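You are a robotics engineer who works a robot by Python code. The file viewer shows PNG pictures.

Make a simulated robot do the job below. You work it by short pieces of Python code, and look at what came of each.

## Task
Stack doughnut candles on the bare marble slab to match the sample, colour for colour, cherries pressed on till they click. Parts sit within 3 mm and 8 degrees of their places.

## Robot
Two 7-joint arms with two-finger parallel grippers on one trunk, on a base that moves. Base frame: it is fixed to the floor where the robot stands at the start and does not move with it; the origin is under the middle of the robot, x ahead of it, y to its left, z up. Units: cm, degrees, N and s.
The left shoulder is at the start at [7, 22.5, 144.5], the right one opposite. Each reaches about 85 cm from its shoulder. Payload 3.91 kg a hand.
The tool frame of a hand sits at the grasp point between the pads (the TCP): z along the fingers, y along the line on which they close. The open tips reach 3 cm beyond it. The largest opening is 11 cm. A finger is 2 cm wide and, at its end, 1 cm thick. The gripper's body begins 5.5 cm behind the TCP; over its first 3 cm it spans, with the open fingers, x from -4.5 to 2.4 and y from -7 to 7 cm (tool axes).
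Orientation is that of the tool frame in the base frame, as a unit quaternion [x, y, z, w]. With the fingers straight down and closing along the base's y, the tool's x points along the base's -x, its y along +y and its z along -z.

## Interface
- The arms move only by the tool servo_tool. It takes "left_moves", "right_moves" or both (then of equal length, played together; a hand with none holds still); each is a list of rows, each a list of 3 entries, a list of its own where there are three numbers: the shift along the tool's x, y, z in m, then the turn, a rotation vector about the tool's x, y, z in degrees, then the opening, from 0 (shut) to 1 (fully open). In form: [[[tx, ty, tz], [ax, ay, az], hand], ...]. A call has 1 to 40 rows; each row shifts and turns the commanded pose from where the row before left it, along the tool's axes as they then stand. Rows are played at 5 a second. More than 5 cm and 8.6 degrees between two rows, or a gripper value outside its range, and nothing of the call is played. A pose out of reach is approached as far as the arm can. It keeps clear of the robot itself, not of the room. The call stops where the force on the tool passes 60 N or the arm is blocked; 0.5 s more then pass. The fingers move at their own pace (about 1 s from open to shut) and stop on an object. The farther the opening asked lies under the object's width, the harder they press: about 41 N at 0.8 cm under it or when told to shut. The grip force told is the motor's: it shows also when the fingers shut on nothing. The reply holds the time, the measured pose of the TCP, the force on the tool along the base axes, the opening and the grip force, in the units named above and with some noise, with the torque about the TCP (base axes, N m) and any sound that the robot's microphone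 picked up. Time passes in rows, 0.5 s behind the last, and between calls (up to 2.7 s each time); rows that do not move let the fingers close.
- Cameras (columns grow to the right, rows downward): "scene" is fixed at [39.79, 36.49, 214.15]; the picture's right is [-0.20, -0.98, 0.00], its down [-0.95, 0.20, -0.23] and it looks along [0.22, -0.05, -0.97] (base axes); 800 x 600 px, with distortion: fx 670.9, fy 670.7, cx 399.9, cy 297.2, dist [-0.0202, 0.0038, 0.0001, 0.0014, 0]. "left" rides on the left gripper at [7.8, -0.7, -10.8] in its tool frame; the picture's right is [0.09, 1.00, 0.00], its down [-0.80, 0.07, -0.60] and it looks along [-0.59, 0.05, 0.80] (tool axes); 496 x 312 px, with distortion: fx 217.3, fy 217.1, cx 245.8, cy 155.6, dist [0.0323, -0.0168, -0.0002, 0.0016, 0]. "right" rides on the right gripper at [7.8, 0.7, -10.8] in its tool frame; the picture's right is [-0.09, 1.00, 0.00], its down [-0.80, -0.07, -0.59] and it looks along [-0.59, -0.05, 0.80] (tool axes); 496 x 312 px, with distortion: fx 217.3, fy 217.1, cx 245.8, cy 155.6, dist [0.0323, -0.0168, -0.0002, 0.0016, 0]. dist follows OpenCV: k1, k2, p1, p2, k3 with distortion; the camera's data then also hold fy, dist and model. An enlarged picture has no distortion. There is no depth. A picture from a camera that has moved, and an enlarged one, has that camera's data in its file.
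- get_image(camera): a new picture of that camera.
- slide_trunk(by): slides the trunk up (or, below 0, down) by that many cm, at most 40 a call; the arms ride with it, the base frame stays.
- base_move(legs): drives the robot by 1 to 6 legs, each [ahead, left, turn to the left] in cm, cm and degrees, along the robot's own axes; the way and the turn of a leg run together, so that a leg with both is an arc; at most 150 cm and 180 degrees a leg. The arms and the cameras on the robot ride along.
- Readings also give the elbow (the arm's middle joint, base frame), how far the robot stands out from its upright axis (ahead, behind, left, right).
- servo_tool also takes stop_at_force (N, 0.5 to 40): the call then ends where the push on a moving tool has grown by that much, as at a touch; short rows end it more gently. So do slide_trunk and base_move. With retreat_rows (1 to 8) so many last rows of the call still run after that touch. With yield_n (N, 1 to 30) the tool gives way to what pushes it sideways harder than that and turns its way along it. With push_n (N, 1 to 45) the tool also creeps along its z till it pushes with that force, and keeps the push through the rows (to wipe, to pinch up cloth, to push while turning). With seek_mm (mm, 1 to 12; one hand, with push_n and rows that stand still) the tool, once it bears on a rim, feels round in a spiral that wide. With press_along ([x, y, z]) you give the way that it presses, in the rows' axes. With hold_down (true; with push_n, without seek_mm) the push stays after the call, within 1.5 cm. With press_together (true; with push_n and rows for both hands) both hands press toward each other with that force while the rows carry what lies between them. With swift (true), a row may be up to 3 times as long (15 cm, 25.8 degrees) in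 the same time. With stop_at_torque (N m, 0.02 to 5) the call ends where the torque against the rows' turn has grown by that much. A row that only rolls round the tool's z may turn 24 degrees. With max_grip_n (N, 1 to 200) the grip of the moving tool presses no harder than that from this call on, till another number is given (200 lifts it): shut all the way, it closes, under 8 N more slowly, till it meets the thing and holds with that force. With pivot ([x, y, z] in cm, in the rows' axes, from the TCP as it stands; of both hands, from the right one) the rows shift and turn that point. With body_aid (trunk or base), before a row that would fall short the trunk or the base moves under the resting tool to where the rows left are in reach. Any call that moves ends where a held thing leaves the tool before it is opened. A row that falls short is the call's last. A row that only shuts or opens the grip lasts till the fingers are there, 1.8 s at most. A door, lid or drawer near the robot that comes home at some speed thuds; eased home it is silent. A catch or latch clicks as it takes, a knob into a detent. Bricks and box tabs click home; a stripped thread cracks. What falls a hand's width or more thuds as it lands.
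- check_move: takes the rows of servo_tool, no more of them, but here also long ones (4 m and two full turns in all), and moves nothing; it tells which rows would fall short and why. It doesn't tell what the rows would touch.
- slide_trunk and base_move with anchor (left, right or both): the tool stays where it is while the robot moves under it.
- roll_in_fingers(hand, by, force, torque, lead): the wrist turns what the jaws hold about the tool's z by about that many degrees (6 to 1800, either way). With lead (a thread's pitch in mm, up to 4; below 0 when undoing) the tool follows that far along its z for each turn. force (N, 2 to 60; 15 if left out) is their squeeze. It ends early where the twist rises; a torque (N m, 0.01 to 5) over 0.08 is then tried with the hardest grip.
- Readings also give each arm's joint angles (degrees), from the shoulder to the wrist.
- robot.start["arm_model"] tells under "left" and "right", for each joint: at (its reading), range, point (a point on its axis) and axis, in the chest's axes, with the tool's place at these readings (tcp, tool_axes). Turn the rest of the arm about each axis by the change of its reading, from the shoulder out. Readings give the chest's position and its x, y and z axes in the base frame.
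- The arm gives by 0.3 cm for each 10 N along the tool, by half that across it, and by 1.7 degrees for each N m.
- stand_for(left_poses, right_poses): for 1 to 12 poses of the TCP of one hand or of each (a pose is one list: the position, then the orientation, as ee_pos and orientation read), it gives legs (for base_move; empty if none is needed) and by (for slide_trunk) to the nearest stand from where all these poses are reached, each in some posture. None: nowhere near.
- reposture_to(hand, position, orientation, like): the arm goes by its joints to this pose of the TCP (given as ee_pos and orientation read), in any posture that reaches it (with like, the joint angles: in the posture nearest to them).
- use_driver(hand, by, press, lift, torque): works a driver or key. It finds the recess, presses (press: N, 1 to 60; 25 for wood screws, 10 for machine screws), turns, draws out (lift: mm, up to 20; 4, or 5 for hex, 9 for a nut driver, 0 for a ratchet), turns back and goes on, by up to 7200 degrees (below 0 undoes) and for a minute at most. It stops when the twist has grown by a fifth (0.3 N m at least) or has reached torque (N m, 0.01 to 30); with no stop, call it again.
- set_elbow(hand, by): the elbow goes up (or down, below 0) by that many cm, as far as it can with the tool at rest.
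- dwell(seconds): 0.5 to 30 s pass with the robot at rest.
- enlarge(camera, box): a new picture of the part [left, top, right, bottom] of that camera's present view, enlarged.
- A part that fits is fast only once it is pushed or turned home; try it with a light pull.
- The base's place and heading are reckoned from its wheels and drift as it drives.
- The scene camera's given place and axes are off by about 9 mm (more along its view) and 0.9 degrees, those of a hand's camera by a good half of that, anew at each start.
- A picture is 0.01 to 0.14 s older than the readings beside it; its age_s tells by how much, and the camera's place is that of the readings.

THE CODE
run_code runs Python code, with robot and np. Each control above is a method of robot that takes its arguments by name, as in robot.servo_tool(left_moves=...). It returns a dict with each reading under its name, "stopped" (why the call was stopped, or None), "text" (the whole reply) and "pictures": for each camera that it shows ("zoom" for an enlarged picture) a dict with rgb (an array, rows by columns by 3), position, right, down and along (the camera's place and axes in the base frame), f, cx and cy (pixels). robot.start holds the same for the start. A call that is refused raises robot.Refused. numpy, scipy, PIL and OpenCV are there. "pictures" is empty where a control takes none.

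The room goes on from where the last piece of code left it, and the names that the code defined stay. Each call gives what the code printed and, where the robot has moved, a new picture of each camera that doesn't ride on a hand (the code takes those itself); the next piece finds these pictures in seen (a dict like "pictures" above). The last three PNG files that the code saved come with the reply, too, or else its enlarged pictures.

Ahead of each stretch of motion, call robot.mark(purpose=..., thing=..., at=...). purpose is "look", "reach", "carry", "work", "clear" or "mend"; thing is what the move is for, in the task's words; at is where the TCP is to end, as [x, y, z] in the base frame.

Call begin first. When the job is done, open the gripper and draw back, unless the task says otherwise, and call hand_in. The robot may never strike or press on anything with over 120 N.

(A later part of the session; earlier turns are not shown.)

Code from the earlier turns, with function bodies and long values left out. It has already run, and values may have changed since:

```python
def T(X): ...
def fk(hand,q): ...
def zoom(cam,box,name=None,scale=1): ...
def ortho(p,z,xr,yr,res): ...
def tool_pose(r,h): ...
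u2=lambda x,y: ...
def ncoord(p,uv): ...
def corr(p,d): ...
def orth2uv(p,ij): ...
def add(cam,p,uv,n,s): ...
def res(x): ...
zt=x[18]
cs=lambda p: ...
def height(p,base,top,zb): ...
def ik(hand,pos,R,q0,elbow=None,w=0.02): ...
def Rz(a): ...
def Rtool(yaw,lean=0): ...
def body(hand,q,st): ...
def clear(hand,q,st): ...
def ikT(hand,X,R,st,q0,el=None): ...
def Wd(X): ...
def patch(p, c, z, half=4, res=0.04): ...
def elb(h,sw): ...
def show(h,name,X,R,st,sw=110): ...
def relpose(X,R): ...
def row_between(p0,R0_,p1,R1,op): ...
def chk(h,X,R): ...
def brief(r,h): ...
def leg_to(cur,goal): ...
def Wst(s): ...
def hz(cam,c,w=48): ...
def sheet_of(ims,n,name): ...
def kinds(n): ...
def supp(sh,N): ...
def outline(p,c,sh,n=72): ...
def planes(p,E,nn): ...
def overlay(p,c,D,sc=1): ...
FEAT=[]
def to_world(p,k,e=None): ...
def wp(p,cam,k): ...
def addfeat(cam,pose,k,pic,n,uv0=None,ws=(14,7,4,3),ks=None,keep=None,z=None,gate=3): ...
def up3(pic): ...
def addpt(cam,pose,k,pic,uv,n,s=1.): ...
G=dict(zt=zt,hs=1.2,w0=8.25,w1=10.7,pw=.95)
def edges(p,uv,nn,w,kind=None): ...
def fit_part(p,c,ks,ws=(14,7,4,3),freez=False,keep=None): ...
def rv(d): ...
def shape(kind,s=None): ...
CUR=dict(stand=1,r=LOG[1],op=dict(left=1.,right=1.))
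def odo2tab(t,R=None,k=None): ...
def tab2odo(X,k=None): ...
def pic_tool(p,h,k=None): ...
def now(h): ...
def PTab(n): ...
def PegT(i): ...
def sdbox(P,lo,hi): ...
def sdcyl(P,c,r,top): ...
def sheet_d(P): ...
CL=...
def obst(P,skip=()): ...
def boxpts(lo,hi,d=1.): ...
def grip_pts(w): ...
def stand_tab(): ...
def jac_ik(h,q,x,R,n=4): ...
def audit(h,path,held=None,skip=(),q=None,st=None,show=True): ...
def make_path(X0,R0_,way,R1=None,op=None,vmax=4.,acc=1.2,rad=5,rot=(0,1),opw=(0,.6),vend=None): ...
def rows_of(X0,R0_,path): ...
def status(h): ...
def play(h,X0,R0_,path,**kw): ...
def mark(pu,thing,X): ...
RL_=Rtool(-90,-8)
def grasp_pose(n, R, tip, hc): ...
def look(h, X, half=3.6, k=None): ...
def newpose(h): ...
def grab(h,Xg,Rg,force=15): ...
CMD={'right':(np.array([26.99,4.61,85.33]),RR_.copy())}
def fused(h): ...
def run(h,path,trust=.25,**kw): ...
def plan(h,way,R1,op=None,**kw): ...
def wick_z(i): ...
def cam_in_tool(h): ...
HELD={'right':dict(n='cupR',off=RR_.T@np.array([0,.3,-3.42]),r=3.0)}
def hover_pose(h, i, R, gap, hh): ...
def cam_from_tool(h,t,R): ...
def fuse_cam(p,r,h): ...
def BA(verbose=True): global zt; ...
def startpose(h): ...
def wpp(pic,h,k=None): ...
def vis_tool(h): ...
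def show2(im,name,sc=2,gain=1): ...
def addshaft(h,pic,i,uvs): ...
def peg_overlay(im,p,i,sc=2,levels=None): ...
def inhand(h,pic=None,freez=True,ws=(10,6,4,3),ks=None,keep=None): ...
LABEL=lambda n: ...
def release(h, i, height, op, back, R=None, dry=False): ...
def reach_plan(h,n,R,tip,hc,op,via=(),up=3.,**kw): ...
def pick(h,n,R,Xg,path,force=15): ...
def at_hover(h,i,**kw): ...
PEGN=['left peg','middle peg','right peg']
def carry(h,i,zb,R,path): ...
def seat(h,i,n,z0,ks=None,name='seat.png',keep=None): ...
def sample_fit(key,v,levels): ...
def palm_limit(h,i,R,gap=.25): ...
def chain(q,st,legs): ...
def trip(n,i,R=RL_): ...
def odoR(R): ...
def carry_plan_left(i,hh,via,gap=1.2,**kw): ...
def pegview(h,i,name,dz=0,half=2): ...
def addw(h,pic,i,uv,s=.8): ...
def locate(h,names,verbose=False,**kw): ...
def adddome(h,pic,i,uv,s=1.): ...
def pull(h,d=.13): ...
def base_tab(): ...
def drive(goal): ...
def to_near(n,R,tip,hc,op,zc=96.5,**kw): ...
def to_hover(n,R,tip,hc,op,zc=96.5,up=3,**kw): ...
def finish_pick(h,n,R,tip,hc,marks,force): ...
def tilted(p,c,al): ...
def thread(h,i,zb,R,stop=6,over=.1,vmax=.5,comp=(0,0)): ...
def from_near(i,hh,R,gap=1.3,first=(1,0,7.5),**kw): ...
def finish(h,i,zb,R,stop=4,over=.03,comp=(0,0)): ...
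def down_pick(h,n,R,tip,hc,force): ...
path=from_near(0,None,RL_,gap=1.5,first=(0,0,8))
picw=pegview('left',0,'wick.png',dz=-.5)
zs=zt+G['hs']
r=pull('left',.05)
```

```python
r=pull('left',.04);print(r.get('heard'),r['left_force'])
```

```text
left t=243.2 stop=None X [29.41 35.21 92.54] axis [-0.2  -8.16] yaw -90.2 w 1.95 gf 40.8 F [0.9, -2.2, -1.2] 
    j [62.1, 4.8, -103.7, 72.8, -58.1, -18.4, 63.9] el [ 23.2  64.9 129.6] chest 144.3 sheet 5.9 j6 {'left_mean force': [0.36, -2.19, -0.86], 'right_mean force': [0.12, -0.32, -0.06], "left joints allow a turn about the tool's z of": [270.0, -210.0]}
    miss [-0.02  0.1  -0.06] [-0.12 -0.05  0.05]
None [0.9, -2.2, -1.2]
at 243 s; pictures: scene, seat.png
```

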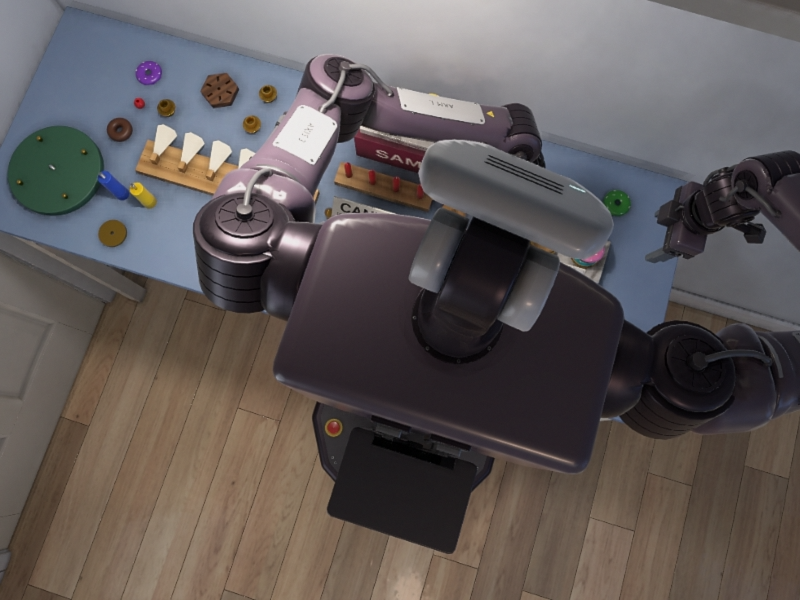

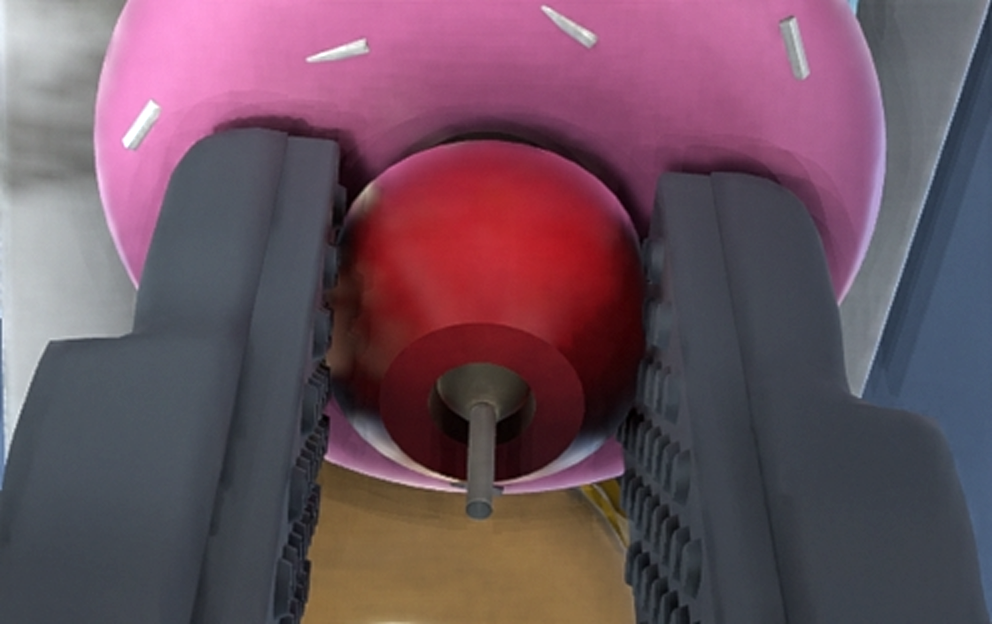

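```python
r=release('left',0,5.3,5.0,[[0,.5,3],[0,4,4.3]])
CL.append(('cherry_l',PegT(0).copy(),1.1,zs+7.06))
startpose('left');pegview('left',0,'wick.png',dz=-2,half=3.5)
print(base_tab(),stand_tab())
def stand_at(v):
    s=list(stand_tab());s[1]+=v-base_tab()[1];s[0]+=-10.6-base_tab()[0];return s
for n,tip,hc in (('purple',.17,.3),('chocA',.53,1.),('cherryA',.28,.85)):
    Xg=grasp_pose(n,RL_,tip,hc)
    for v in (58,62,66,70,73):
        print(n,v,end=' ');audit('left',[(Xg+[0,0,6],RL_,7.2/11),(Xg,RL_,7.2/11)],st=stand_at(v),q=np.array([50,60,-110,70,-30,0,15.]))
```

```text
audit 6 rows [((0.26, 0), 'stack0'), ((1.88, 0), 'peg0')] ikerr 0.0 q [  66.   15. -101.   85.  -63.  -18.   67.]
left t=245.5 stop=None X [29.37 39.04 96.92] axis [-0.26 -8.13] yaw -90.2 w 4.97 gf 0.0 F [-0.1, -0.3, 0.3] 
    j [65.8, 14.1, -100.4, 85.8, -63.4, -19.2, 67.2] el [ 23.6  70.  131.4] chest 144.3 sheet 4.1 palm {"left joints allow a turn about the tool's z of": [270.0, -120.0]}
    miss [-0.04 -0.1   0.  ] [-0.08  0.02  0.02]
[-10.38  42.21  -0.16] (np.float64(-9.664770317127205), np.float64(41.82313281476299), np.float64(-0.10412474837954204), np.float64(144.3))
purple 58   audit 2 rows [((-4.79, 1), 'arm-blades'), ((-2.38, 1), 'arm-bladetop'), ((-1.55, 1), 'arm-yelcandle'), ((-1.32, 1), 'arm-table'), ((-0.84, 1), 'arm-bl101'), ((-0.47, 1), 'arm-bluecandle'), ((0.04, 1), 'table')] ikerr 17.4 q [  25.   24. -118.    2.  -10.   77.   36.]
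purple 62   audit 2 rows [((0.04, 1), 'table'), ((0.8, 1), 'purple'), ((1.2, 1), 'cherryA'), ((1.6, 1), 'arm-bladetop'), ((3.12, 1), 'arm-blades')] ikerr 9.0 q [  40.   24. -144.    2.   -8.   69.   37.]
purple 66   audit 2 rows [((0.04, 1), 'table'), ((0.8, 1), 'purple'), ((1.2, 1), 'cherryA'), ((3.15, 0), 'arm-wall')] ikerr 14.3 q [  55.   34. -147.   17.    1.   51.   51.]
purple 70   audit 2 rows [((0.04, 1), 'table'), ((0.8, 1), 'purple'), ((1.2, 1), 'cherryA'), ((3.08, 0), 'arm-wall')] ikerr 0.7 q [  52.   26. -142.    7.  -16.   52.   36.]
purple 73   audit 2 rows [((0.04, 1), 'table'), ((0.8, 1), 'purple'), ((1.2, 1), 'cherryA'), ((3.09, 0), 'arm-wall')] ikerr 0.2 q [  54.   24. -126.    9.  -36.   43.   16.]
chocA 58   audit 2 rows [((0.37, 1), 'disc'), ((0.4, 1), 'table'), ((0.79, 1), 'cherryA'), ((0.8, 1), 'chocA')] ikerr 0.0 q [  49.   50. -115.   26.  -33.   39.   -1.]
chocA 62   audit 2 rows [((0.37, 1), 'disc'), ((0.4, 1), 'table'), ((0.79, 1), 'cherryA'), ((0.8, 1), 'chocA')] ikerr 0.0 q [  52.   57. -113.   44.  -34.   28.    2.]
chocA 66   audit 2 rows [((0.37, 1), 'disc'), ((0.4, 1), 'table'), ((0.79, 1), 'cherryA'), ((0.8, 1), 'chocA')] ikerr 0.0 q [  54.   60. -112.   55.  -34.   20.    5.]
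chocA 70   audit 2 rows [((0.37, 1), 'disc'), ((0.4, 1), 'table'), ((0.79, 1), 'cherryA'), ((0.8, 1), 'chocA')] ikerr 0.0 q [  55.   61. -111.   63.  -35.   14.    8.]
chocA 73   audit 2 rows [((0.37, 1), 'disc'), ((0.4, 1), 'table'), ((0.79, 1), 'cherryA'), ((0.8, 1), 'chocA')] ikerr 0.0 q [  55.   61. -110.   68.  -35.   10.   11.]
cherryA 58   audit 2 rows [((-0.52, 1), 'chocA'), ((-0.01, 1), 'purple'), ((0.15, 1), 'table'), ((2.13, 1), 'blades'), ((2.5, 1), 'cherryA')] ikerr 2.7 q [  50.   40. -143.   15.   -2.   52.   38.]
cherryA 62   audit 2 rows [((-0.52, 1), 'chocA'), ((-0.01, 1), 'purple'), ((0.15, 1), 'table'), ((2.13, 1), 'blades'), ((2.5, 1), 'cherryA')] ikerr 0.1 q [  51.   38. -118.   16.  -37.   41.    3.]
cherryA 66   audit 2 rows [((-0.52, 1), 'chocA'), ((-0.01, 1), 'purple'), ((0.15, 1), 'table'), ((2.13, 1), 'blades'), ((2.5, 1), 'cherryA')] ikerr 0.0 q [  55.   46. -111.   36.  -40.   27.    4.]
cherryA 70   audit 2 rows [((-0.52, 1), 'chocA'), ((-0.01, 1), 'purple'), ((0.15, 1), 'table'), ((2.13, 1), 'blades'), ((2.5, 1), 'cherryA')] ikerr 0.0 q [  56.   49. -110.   47.  -40.   19.    8.]
cherryA 73   audit 2 rows [((-0.52, 1), 'chocA'), ((-0.01, 1), 'purple'), ((0.15, 1), 'table'), ((2.13, 1), 'blades'), ((2.5, 1), 'cherryA')] ikerr 0.0 q [  57.   49. -109.   53.  -40.   14.   11.]
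at 246 s; pictures: scene, wick.png
```

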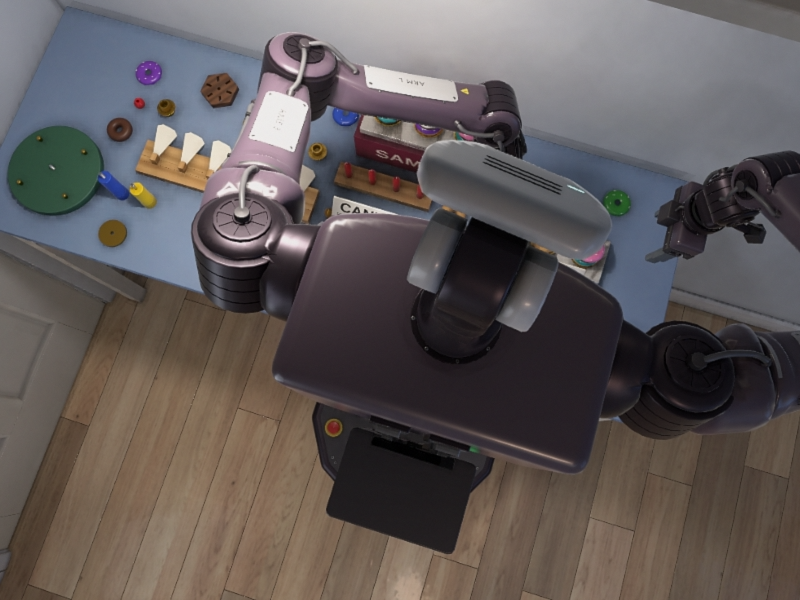

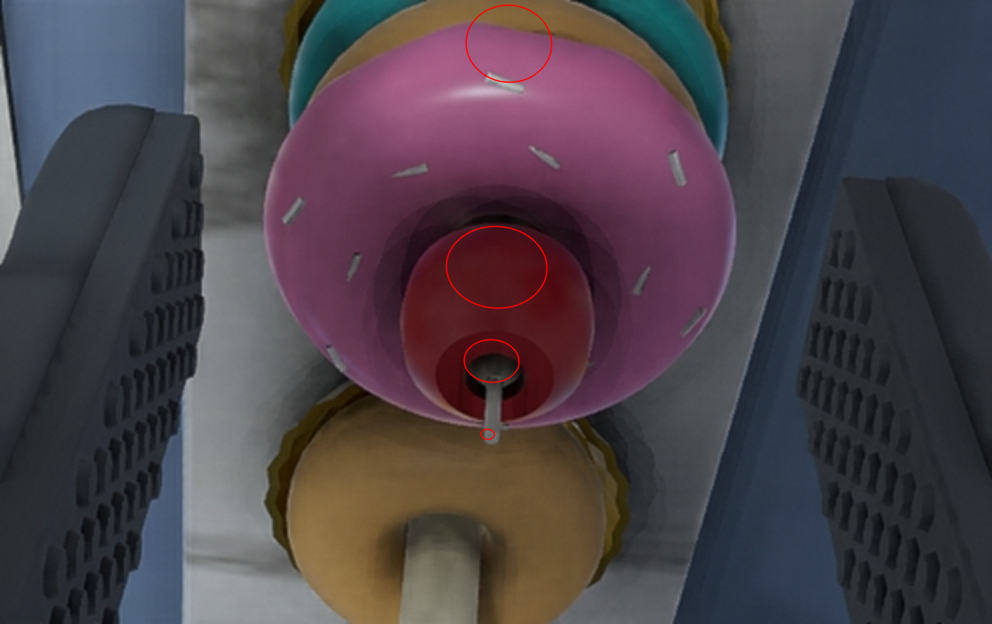

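```python
for lean in (-8,-4,0):
    R=Rtool(-90,lean);Xg=grasp_pose('purple',R,.17,.3)
    for v in (74,76,78):
        print('purple',lean,v,end=' ');audit('left',[(Xg+[0,0,6],R,7.2/11),(Xg,R,7.2/11)],st=stand_at(v),q=np.array([50,60,-110,70,-30,0,15.]))
    for v in (35,37,39,42):
        Xe=np.r_[PegT(1),zs+2.05+3.2]
        print('  mid',lean,v,end=' ');audit('left',[(Xe+[0,1,10],R,7.2/11),(Xe,R,7.2/11)],st=stand_at(v),q=np.array([66,14,-100,85,-63,-19,67.]))
for v in (70,76,78):
    print('right at',v,end=' ');X,R=fused('right');audit('right',[(X+[-.2,v-42.2,0],R,7.2/11)],st=stand_at(v))
```

```text
purple -8 74   audit 2 rows [((0.04, 1), 'table'), ((0.8, 1), 'purple'), ((1.2, 1), 'cherryA'), ((3.09, 0), 'arm-wall')] ikerr 0.1 q [  55.   24. -121.   11.  -41.   38.   11.]
purple -8 76   audit 2 rows [((0.04, 1), 'table'), ((0.8, 1), 'purple'), ((1.2, 1), 'cherryA'), ((3.1, 1), 'arm-wall')] ikerr 0.0 q [  57.   28. -113.   20.  -45.   29.    8.]
purple -8 78   audit 2 rows [((0.04, 1), 'table'), ((0.8, 1), 'purple'), ((1.2, 1), 'cherryA'), ((3.11, 1), 'arm-wall')] ikerr 0.0 q [  57.   30. -110.   27.  -46.   23.    9.]
  mid -8 35   audit 2 rows [((0.31, 1), 'peg1'), ((0.62, 1), 'stack1'), ((2.38, 1), 'slab')] ikerr 0.0 q [  58.    1. -105.   64.  -54.  -18.   59.]
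  mid -8 37   audit 2 rows [((0.31, 1), 'peg1'), ((0.62, 1), 'stack1'), ((2.38, 1), 'slab')] ikerr 0.0 q [  58.   -3. -105.   60.  -55.  -17.   60.]
  mid -8 39   audit 2 rows [((0.31, 1), 'peg1'), ((0.62, 1), 'stack1'), ((2.38, 1), 'slab')] ikerr 0.0 q [  57.   -7. -105.   55.  -55.  -16.   60.]
  mid -8 42   audit 2 rows [((0.31, 1), 'peg1'), ((0.62, 1), 'stack1'), ((2.38, 1), 'slab')] ikerr 0.0 q [  57.  -14. -106.   47.  -55.  -14.   59.]
purple -4 74   audit 2 rows [((0.1, 1), 'table'), ((0.8, 1), 'purple'), ((1.19, 1), 'cherryA'), ((3.1, 1), 'arm-wall')] ikerr 0.1 q [  56.   27. -114.   18.  -45.   27.    7.]
purple -4 76   audit 2 rows [((0.1, 1), 'table'), ((0.8, 1), 'purple'), ((1.19, 1), 'cherryA'), ((3.1, 1), 'arm-wall')] ikerr 0.0 q [  58.   30. -110.   26.  -46.   21.    8.]
purple -4 78   audit 2 rows [((0.1, 1), 'table'), ((0.8, 1), 'purple'), ((1.19, 1), 'cherryA'), ((3.12, 1), 'arm-wall')] ikerr 0.0 q [  58.   31. -109.   32.  -47.   17.   10.]
  mid -4 35   audit 2 rows [((0.32, 1), 'peg1'), ((0.61, 1), 'stack1'), ((2.42, 1), 'slab')] ikerr 0.0 q [  59.   -3. -106.   60.  -58.  -18.   61.]
  mid -4 37   audit 2 rows [((0.32, 1), 'peg1'), ((0.61, 1), 'stack1'), ((2.42, 1), 'slab')] ikerr 0.0 q [  58.   -7. -106.   56.  -58.  -17.   61.]
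  mid -4 39   audit 2 rows [((0.32, 1), 'peg1'), ((0.61, 1), 'stack1'), ((2.42, 1), 'slab')] ikerr 0.0 q [  58.  -11. -107.   50.  -59.  -16.   61.]
  mid -4 42   audit 2 rows [((0.32, 1), 'peg1'), ((0.61, 1), 'stack1'), ((2.42, 1), 'slab')] ikerr 0.0 q [  57.  -19. -107.   41.  -59.  -14.   59.]
purple 0 74   audit 2 rows [((0.17, 1), 'table'), ((0.8, 1), 'purple'), ((1.19, 1), 'cherryA'), ((3.1, 1), 'arm-wall')] ikerr 0.0 q [  57.   29. -111.   24.  -47.   18.    8.]
purple 0 76   audit 2 rows [((0.17, 1), 'table'), ((0.8, 1), 'purple'), ((1.19, 1), 'cherryA'), ((3.11, 1), 'arm-wall')] ikerr 0.0 q [  58.   31. -109.   30.  -47.   14.   10.]
purple 0 78   audit 2 rows [((0.17, 1), 'table'), ((0.8, 1), 'purple'), ((1.19, 1), 'cherryA'), ((3.13, 1), 'arm-wall')] ikerr 0.0 q [  59.   32. -108.   35.  -48.   10.   12.]
  mid 0 35   audit 2 rows [((0.35, 1), 'peg1'), ((0.6, 1), 'stack1'), ((2.48, 1), 'slab')] ikerr 0.0 q [  59.   -7. -107.   56.  -62.  -18.   63.]
  mid 0 37   audit 2 rows [((0.35, 1), 'peg1'), ((0.6, 1), 'stack1'), ((2.48, 1), 'slab')] ikerr 0.0 q [  58.  -11. -107.   51.  -62.  -17.   62.]
  mid 0 39   audit 2 rows [((0.35, 1), 'peg1'), ((0.6, 1), 'stack1'), ((2.48, 1), 'slab')] ikerr 0.0 q [  58.  -16. -108.   45.  -62.  -16.   62.]
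  mid 0 42   audit 2 rows [((0.35, 1), 'peg1'), ((0.6, 1), 'stack1'), ((2.48, 1), 'slab'), ((3.48, 1), 'arm-peg1')] ikerr 1.3 q [  56.  -23. -109.   33.  -62.  -13.   59.]
right at 70   audit 1 rows [] ikerr 0.0 q [  76.   68. -106.  102.  -59.   -4.   31.]
right at 76   audit 1 rows [] ikerr 0.0 q [  76.   68. -106.  102.  -59.   -4.   31.]
right at 78   audit 1 rows [] ikerr 0.0 q [  76.   68. -106.  102.  -59.   -4.   31.]
at 246 s; pictures: none, as the robot has not moved
```

```python
RU=Rtool(-90,0)
def far_out(n,R,tip,hc,op,vb,dh=(0,0,6.5),zc=96.8,go=True):
    CMD['left']=(vis_tool('left')[0],CMD['left'][1]);X0=CMD['left'][0]
    Xg=grasp_pose(n,R,tip,hc);DV=vb-base_tab()[1];Xh=Xg+dh;X1=Xh-[0,DV,0]
    way=[[29.2,max(X0[1]+6,45),max(zc,X0[2]-1)],[29.2,min(76,X1[1]-2),zc],X1]
    path=plan('left',way,R,op/11,rad=[4,7],vmax=4.8,rot=(.3,.95),opw=(.1,.5));audit('left',path)
    t_=robot.check_move(left_moves=rows_of(*CMD['left'],path))['text'];print(t_);assert 'every row' in t_
    q=audit('left',[path[-1]],show=False)
    for f in np.linspace(0,1,7): audit('left',[(X1+[0,DV*f,0],R,op/11)],st=stand_at(base_tab()[1]+DV*f),q=q)
    return Xg,Xh,path
Xg,Xh,path=far_out('purple',RU,.14,.3,7.2,78.3,dh=(-1.5,0,6))
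```

```text
audit 14 rows [((2.7, 6), 'box'), ((3.22, 10), 'bl76.5')] ikerr 0.0 q [  67.   45. -110.   60.  -51.    3.   19.]
every row is in reach
  audit 1 rows [] ikerr 0.0 q [  68.   45. -110.   59.  -51.    4.   19.]
  audit 1 rows [] ikerr 0.0 q [  68.   45. -110.   59.  -51.    4.   19.]
  audit 1 rows [] ikerr 0.0 q [  68.   45. -110.   59.  -51.    4.   19.]
  audit 1 rows [] ikerr 0.0 q [  68.   45. -110.   59.  -51.    4.   19.]
  audit 1 rows [] ikerr 0.0 q [  68.   45. -110.   59.  -51.    4.   19.]
  audit 1 rows [] ikerr 0.0 q [  68.   45. -110.   59.  -51.    4.   19.]
  audit 1 rows [] ikerr 0.0 q [  68.   45. -110.   59.  -51.    4.   19.]
at 246 s; pictures: scene
```

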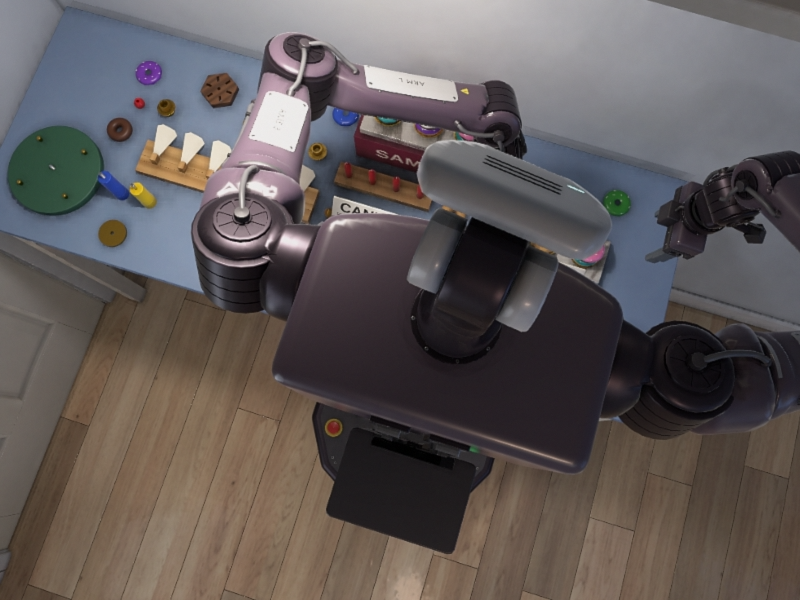

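```python
mark('reach',LABEL('purple'),Xg);r=run('left',path)
r=drive((-10.6,78.8))
print(CMD['left'][0],Xh)
locate('left',['purple','cherryA','chocA'])
g=robot.get_image(camera='left')['pictures']['left'];show2(g['rgb'],'wide.png')
```

```text
left t=249.4 stop=None X [39.49 80.29 91.08] axis [0.28 0.07] yaw -89.6 w 7.17 gf 0.0 F [-0.2, 0.0, -0.2] 
    j [67.7, 46.7, -108.8, 62.4, -51.4, 1.5, 19.3] el [ 16.6  85.3 135.4] chest 144.3 sheet 20.3 j6 {"left joints allow a turn about the tool's z of": [210.0, -360.0]}
    miss [-0.18  0.2  -0.05] [ 0.03 -0.27  0.39]
drive None 252.1 [-10.71  78.45   0.04] {}
[ 39.22 116.8   91.07] [ 39.63 116.24  91.17]
   purple [ 0.    0.1  -0.23]
   cherryA [ 0.06  0.15 -0.07]
   chocA [ 0.01  0.03 -0.29]
BA pegs [array([29.41, 34.87]), array([29.07, 26.89]), array([28.74, 18.91])] zt 82.02 bad ['l30_ cherryC cherry:1.9']
  vis [ 39.23 116.63  91.23] cmd [ 39.22 116.8   91.07]
at 252 s; pictures: scene, marks.png, wide.png
```

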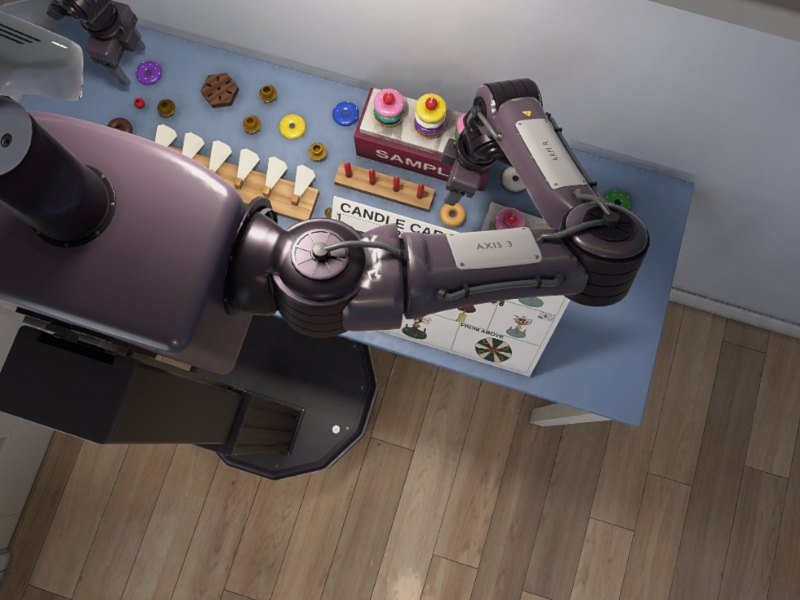

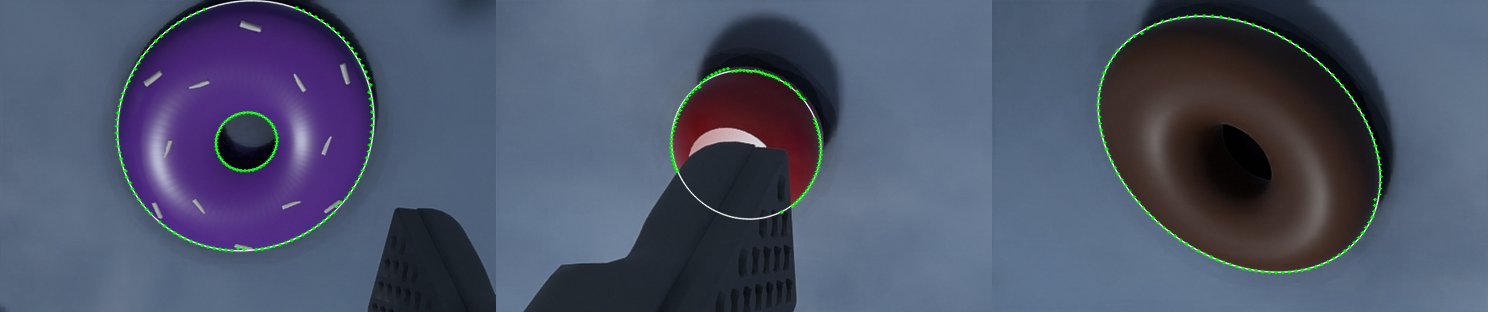

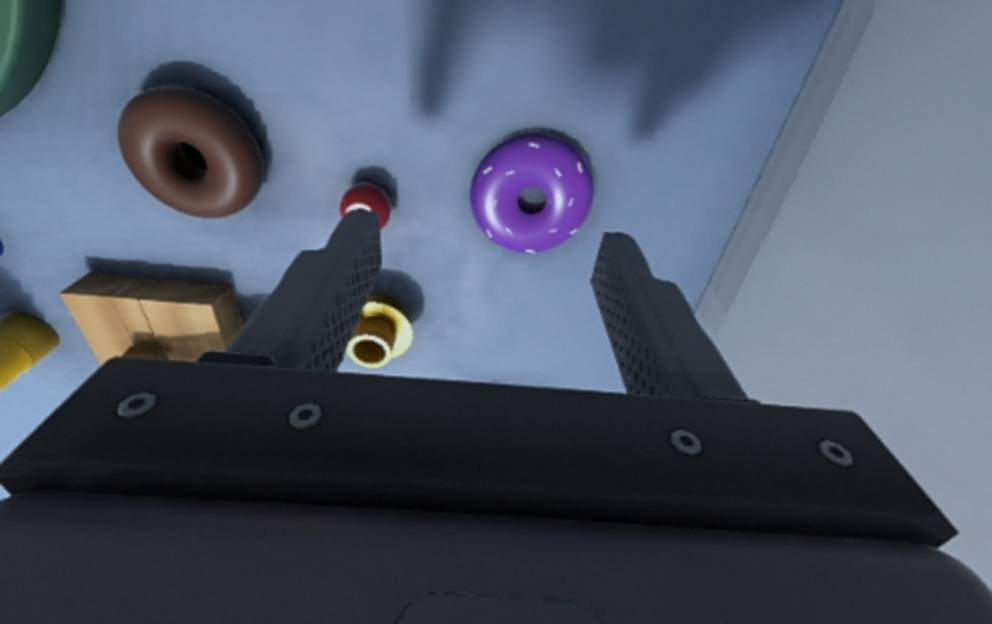

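```python
CMD['left']=(vis_tool('left')[0],CMD['left'][1]);Xg=grasp_pose('purple',RU,.14,.3)
path=plan('left',[Xg+[0,0,3.2],Xg],RU,acc=.9,vend=.6,rad=1.5,rot=(0,.6));audit('left',path)
t_=robot.check_move(left_moves=rows_of(*CMD['left'],path))['text'];print(t_);assert 'every row' in t_
r=pick('left','purple',RU,Xg,path,force=12)
```

```text
audit 6 rows [((0.14, 5), 'table'), ((0.8, 4), 'purple'), ((1.19, 5), 'cherryA'), ((3.15, 4), 'arm-wall')] ikerr 0.0 q [  60.   31. -111.   36.  -47.   12.   15.]
every row is in reach
left t=255.4 stop=None X [ 41.23 116.33  84.95] axis [-0.16 -0.1 ] yaw -90.3 w 5.63 gf 9.5 F [-0.3, -0.5, 0.2] 
    j [59.9, 31.9, -110.2, 37.6, -46.9, 10.0, 14.5] el [ 19.  115.3 130.3] chest 144.4 sheet 47.7 upper {"left joints allow a turn about the tool's z of": [210.0, -360.0]}
    miss [ 0.14  0.09 -0.17] [-0.02  0.13 -0.2 ]
  in hand purple off [-0.03 -0.17 -3.02] was [-0.01 -0.   -3.14] res 0.29
at 255 s; pictures: scene, held.png
```

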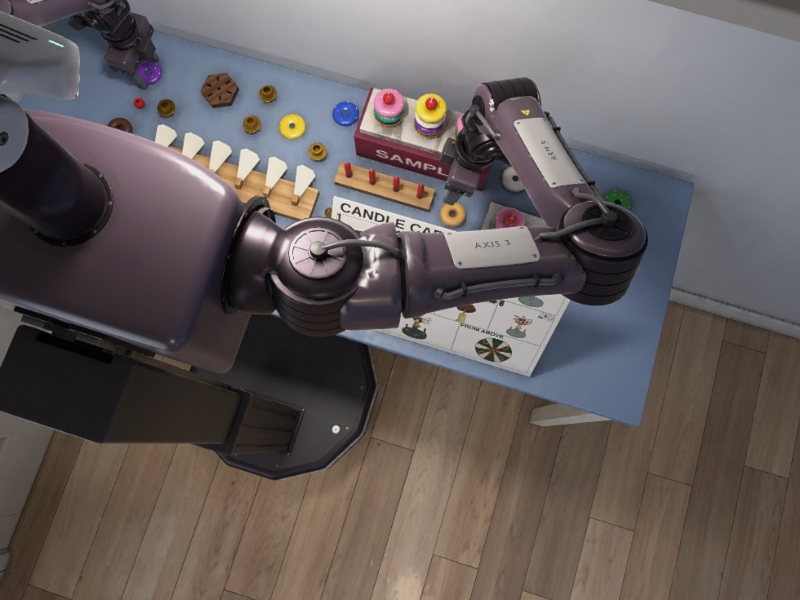

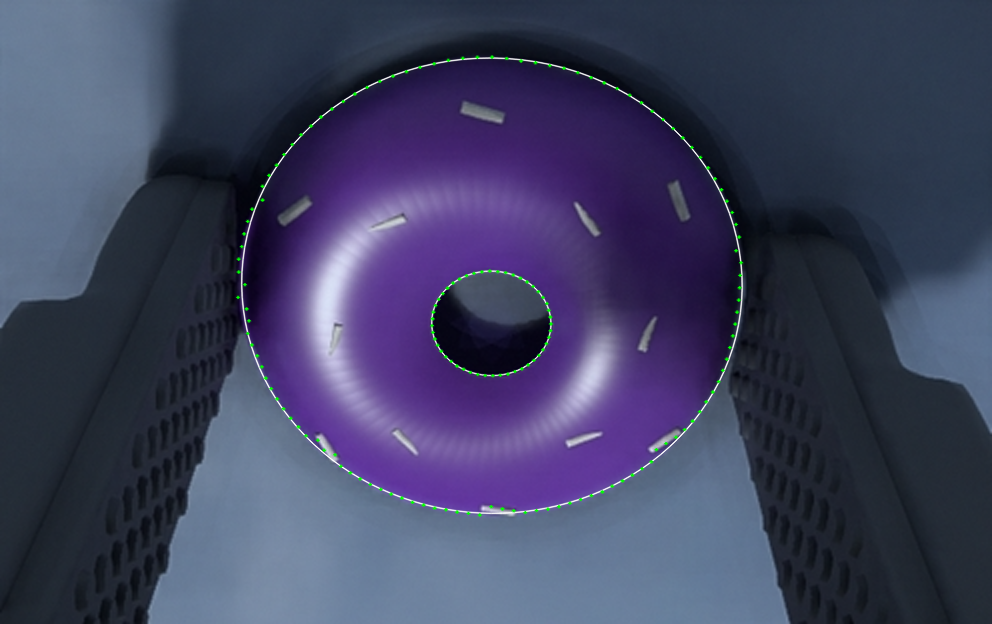

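```python
def far_back(i,zb,R,vb=36.4,X1=(29.8,112,96.5),first=(0,0,5)):
    X0=CMD['left'][0];H=HELD['left']
    path=plan('left',[X0+first,X1],R,rad=4,vmax=4.5,rot=(.3,1));audit('left',path,held=(H['off'],H['r']))
    t_=robot.check_move(left_moves=rows_of(*CMD['left'],path))['text'];print(t_);assert 'every row' in t_
    mark('carry',LABEL(H['n'])+' onto the '+PEGN[i],np.r_[PegT(i),zb]-R@H['off']);run('left',path)
    drive((-10.6,vb));print(CMD['left'][0],CMD['right'][0])
far_back(1,zs+2.05,RU)
locate('right',['green']);locate('left',['yellow'])
g=robot.get_image(camera='left')['pictures']['left'];show2(g['rgb'],'wide.png')
```

```text
audit 8 rows [((0.83, 0), 'table'), ((2.03, 0), 'cherryA'), ((3.11, 0), 'arm-wall'), ((3.46, 1), 'part-cherryA')] ikerr 0.0 q [  69.   63. -106.   96.  -57.  -12.   31.]
every row is in reach
left t=257.2 stop=None X [ 29.84 111.95  96.44] axis [-0.03  0.05] yaw -90.1 w 5.63 gf 9.9 F [0.5, 0.0, -0.4] 
    j [70.3, 63.2, -106.9, 96.6, -56.3, -12.5, 30.9] el [ 10.7 127.1 138.7] chest 144.3 sheet 43.7 j6 {"left joints allow a turn about the tool's z of": [210.0, -150.0]}
    miss [ 0.02  0.02 -0.15] [ 0.02  0.02 -0.14]
drive None 260.2 [-10.89  36.15  -0.42] {}
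[29.98 69.77 96.28] [ 29.98   4.19 101.51]
   green [ 0.14  0.05 -0.1 ]
BA pegs [array([29.41, 34.87]), array([29.07, 26.89]), array([28.74, 18.91])] zt 82.02 bad ['l30_ cherryC cherry:1.9']
  vis [ 29.93   4.24 101.52] cmd [ 29.98   4.19 101.51]
   no fit yellow
   dropped yellow
BA pegs [array([29.41, 34.87]), array([29.07, 26.89]), array([28.74, 18.91])] zt 82.02 bad ['l30_ cherryC cherry:1.9']
  vis [29.92 69.81 96.28] cmd [29.98 69.77 96.28]
at 260 s; pictures: scene, marks.png, wide.png
```

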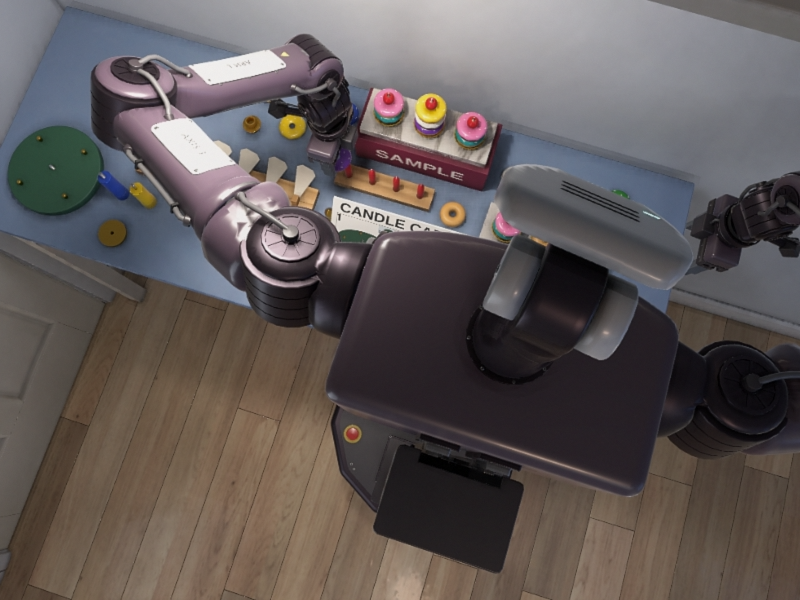

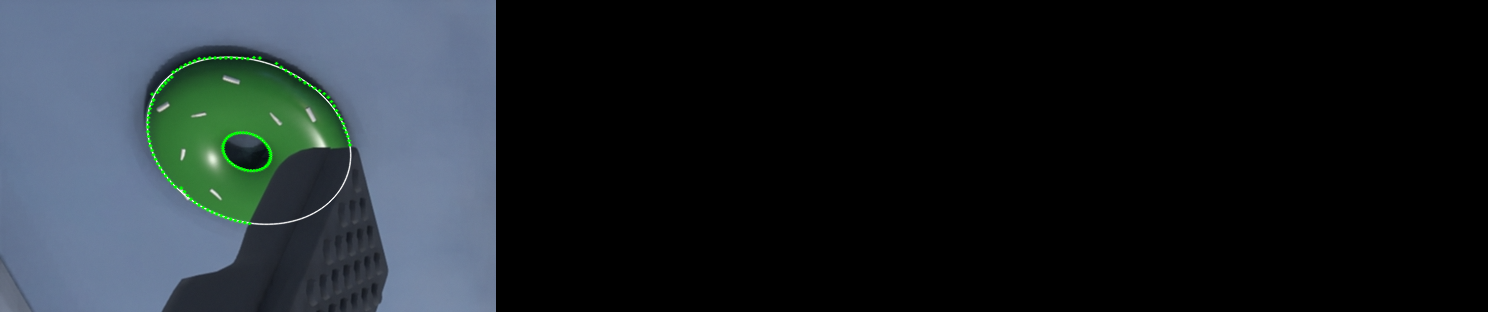

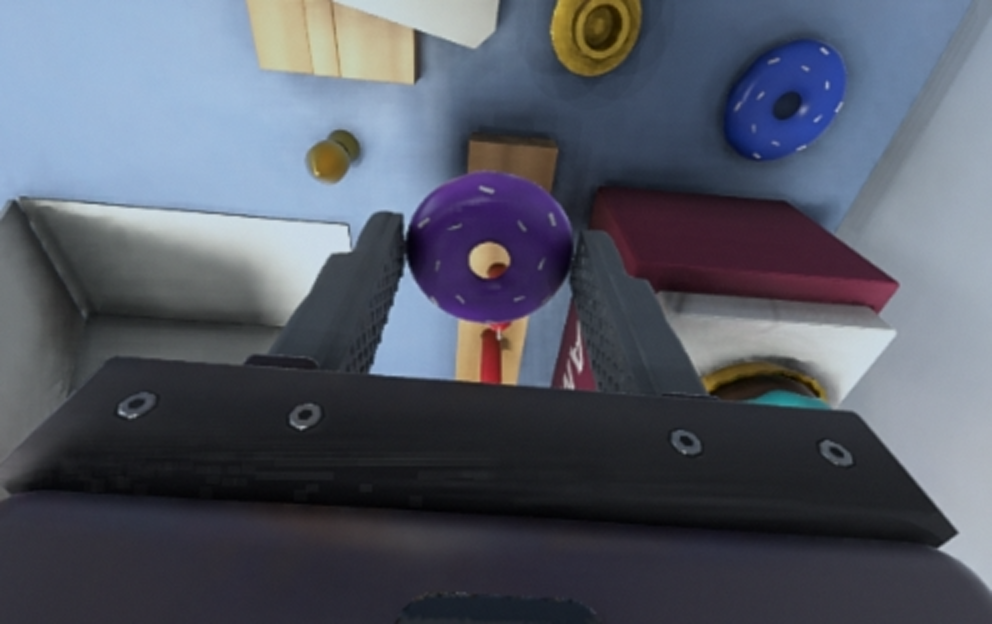

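```python
locate('left',['blue'])
def to_peg(i,hh,R,gap=1.3,zc=97.,**kw):
    CMD['left']=(vis_tool('left')[0],CMD['left'][1]);X0=CMD['left'][0];H=HELD['left']
    Xh=hover_pose('left',i,R,gap,hh) if hh else np.r_[PegT(i),wick_z(i)+gap]-R@H['off']
    path=plan('left',[[29.6,X0[1]-10,zc],[29.3,Xh[1]+9,Xh[2]+.3],Xh],R,**{'rad':[5,5],'vmax':4.8,**kw});audit('left',path,held=(H['off'],H['r']))
    t_=robot.check_move(left_moves=rows_of(*CMD['left'],path))['text'];print(t_);assert 'every row' in t_;return path
path=to_peg(1,.55,RU)
```

```text
no fit blue
   dropped blue
BA pegs [array([29.41, 34.87]), array([29.07, 26.89]), array([28.74, 18.91])] zt 82.02 bad ['l30_ cherryC cherry:1.9']
  vis [29.92 69.81 96.28] cmd [29.98 69.77 96.28]
  audit 13 rows [((1.47, 10), 'part-peg1'), ((2.69, 0), 'box'), ((2.79, 12), 'peg1')] ikerr 0.0 q [  68.   -2. -100.   71.  -74.  -18.   74.]
every row is in reach
at 260 s; pictures: scene
```

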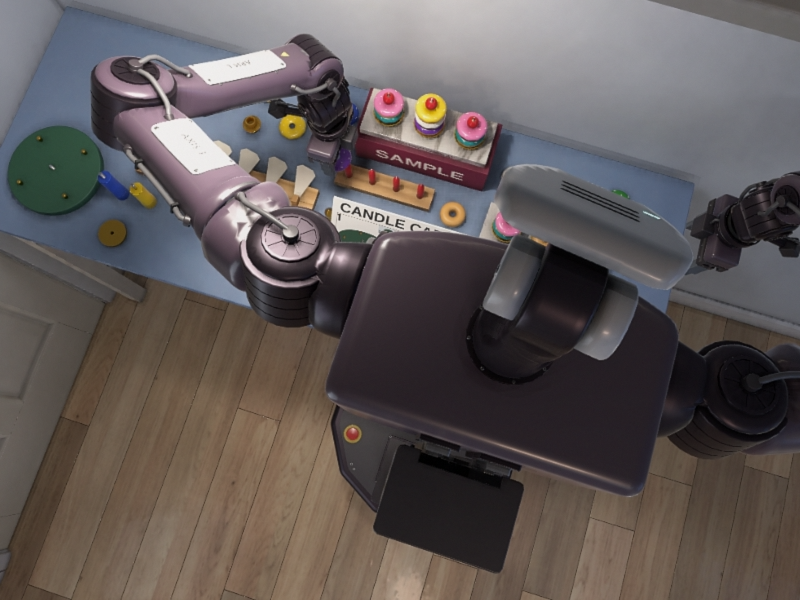

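```python
r=carry('left',1,zs+2.05,RU,path)
locate('left',['white','green']);p=at_hover('left',1);picw=pegview('left',1,'wick.png')
```

```text
left t=263.7 stop=None X [28.92 27.81 98.67] axis [0.1  0.04] yaw -90.1 w 5.63 gf 9.3 F [0.1, -0.6, -0.4] 
    j [69.7, -2.8, -102.5, 73.0, -73.0, -16.5, 76.0] el [ 24.3  55.4 133.9] chest 144.4 sheet 3.0 palm {"left joints allow a turn about the tool's z of": [200.0, -100.0]}
    miss [-0.13 -0.26 -0.01] [ 0.07 -0.08 -0.18]
   white [-0.19 -0.11  0.01]
   green [ 0.21 -0.45 -0.57]
BA pegs [array([29.4 , 34.87]), array([29.06, 26.89]), array([28.73, 18.91])] zt 82.03 bad ['l30_ cherryC cherry:1.9']
  vis [29.03 27.96 98.71] cmd [28.97 28.04 98.7 ]
  in hand purple off [-0.02 -0.17 -3.03] was [-0.01 -0.16 -3.02] res 0.27
at 264 s; pictures: scene, marks.png, held.png, wick.png
```

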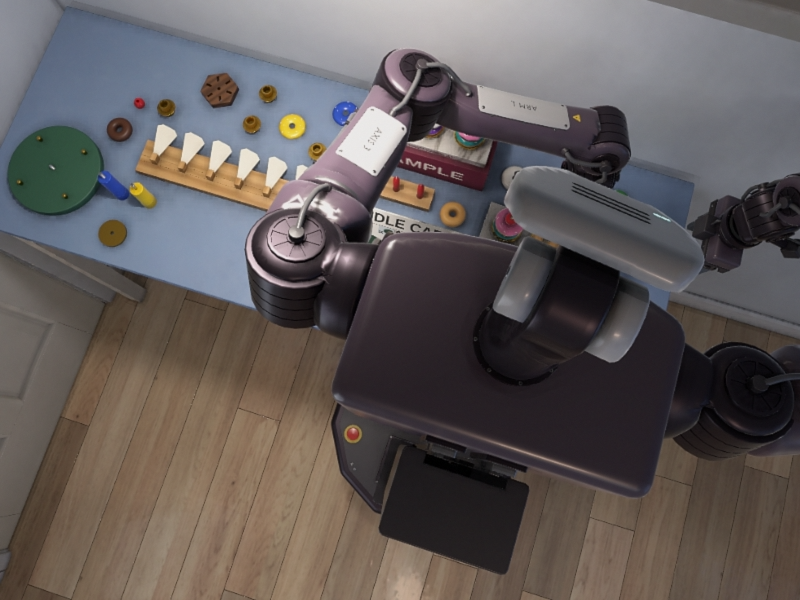

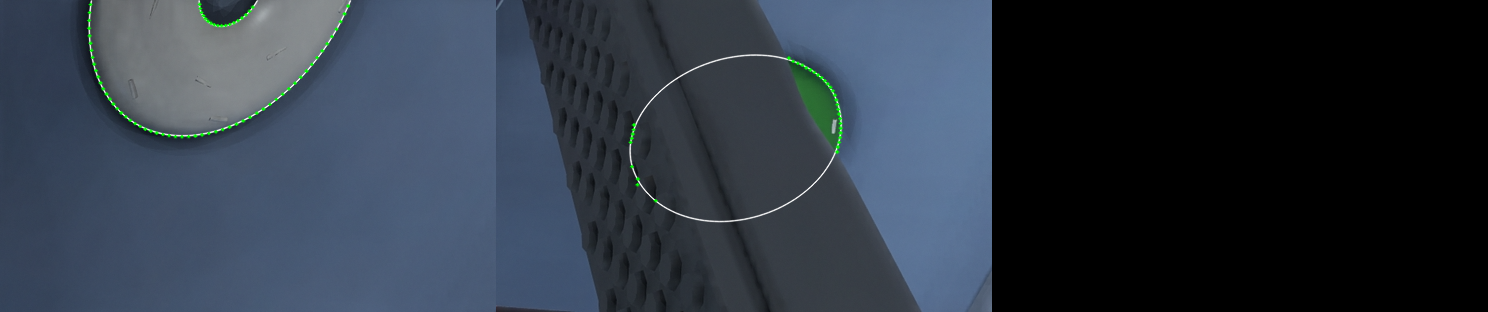

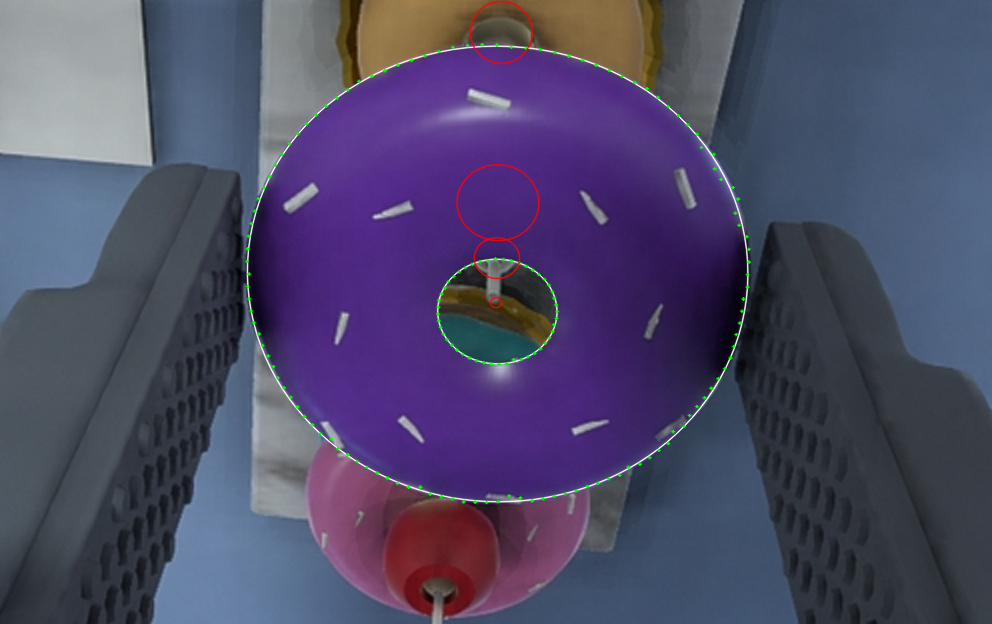

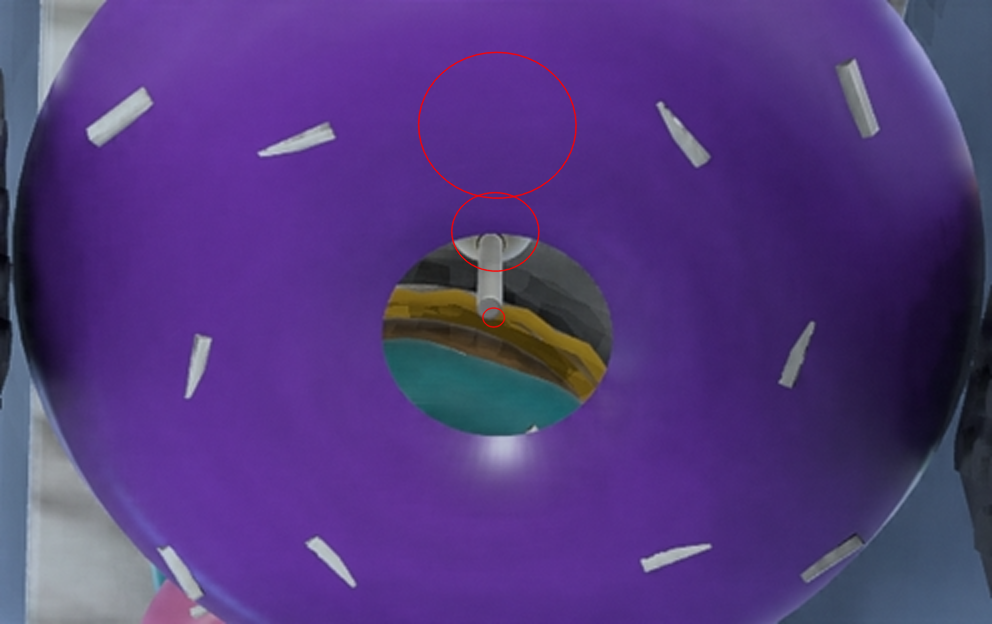

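```python
k=CUR['poseleft'];FEAT[:]=[F for F in FEAT if not(F['pose']==k and F['part']=='green')]
addw('left',picw,1,(489,308));BA(False);zs=zt+G['hs'];print(vis_tool('left')[0],palm_limit('left',1,RU)-zs)
r=thread('left',1,zs+7.6,RU,stop=None,over=0,vmax=1.0)
locate('left',[]);p=at_hover('left',1);picw=pegview('left',1,'wick.png',dz=-1.6)
```

```text
BA pegs [array([29.4 , 34.87]), array([29.06, 26.9 ]), array([28.73, 18.91])] zt 82.02 bad ['l30_ cherryC cherry:1.9']
[29.06 27.91 98.71] 2.1657540651891622
  audit 7 rows [((2.18, 5), 'peg1')] ikerr 0.0 q [  66.   -6. -106.   64.  -68.  -16.   71.]
left t=265.4 stop=None X [29.11 27.18 94.51] axis [0.1  0.21] yaw -90.1 w 5.63 gf 9.0 F [0.0, 0.6, -0.1] 
    j [65.6, -6.2, -105.6, 64.5, -68.0, -16.8, 71.2] el [ 23.2  53.6 132.1] chest 144.4 sheet 4.9 palm {"left joints allow a turn about the tool's z of": [160.0, -140.0]}
    miss [ 0.02  0.11 -0.05] [ 0.23 -0.06 -0.21]
  bottom at [29.07 26.92  7.59] wanted 7.599999999999994
BA pegs [array([29.4 , 34.87]), array([29.06, 26.9 ]), array([28.73, 18.91])] zt 82.02 bad ['l30_ cherryC cherry:1.9']
  vis [29.1  27.18 94.5 ] cmd [29.09 27.09 94.54]
  in hand purple off [-0.01 -0.15 -2.99] was [-0.02 -0.16 -3.03] res 0.39
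at 265 s; pictures: scene, seat.png, held.png, wick.png
```

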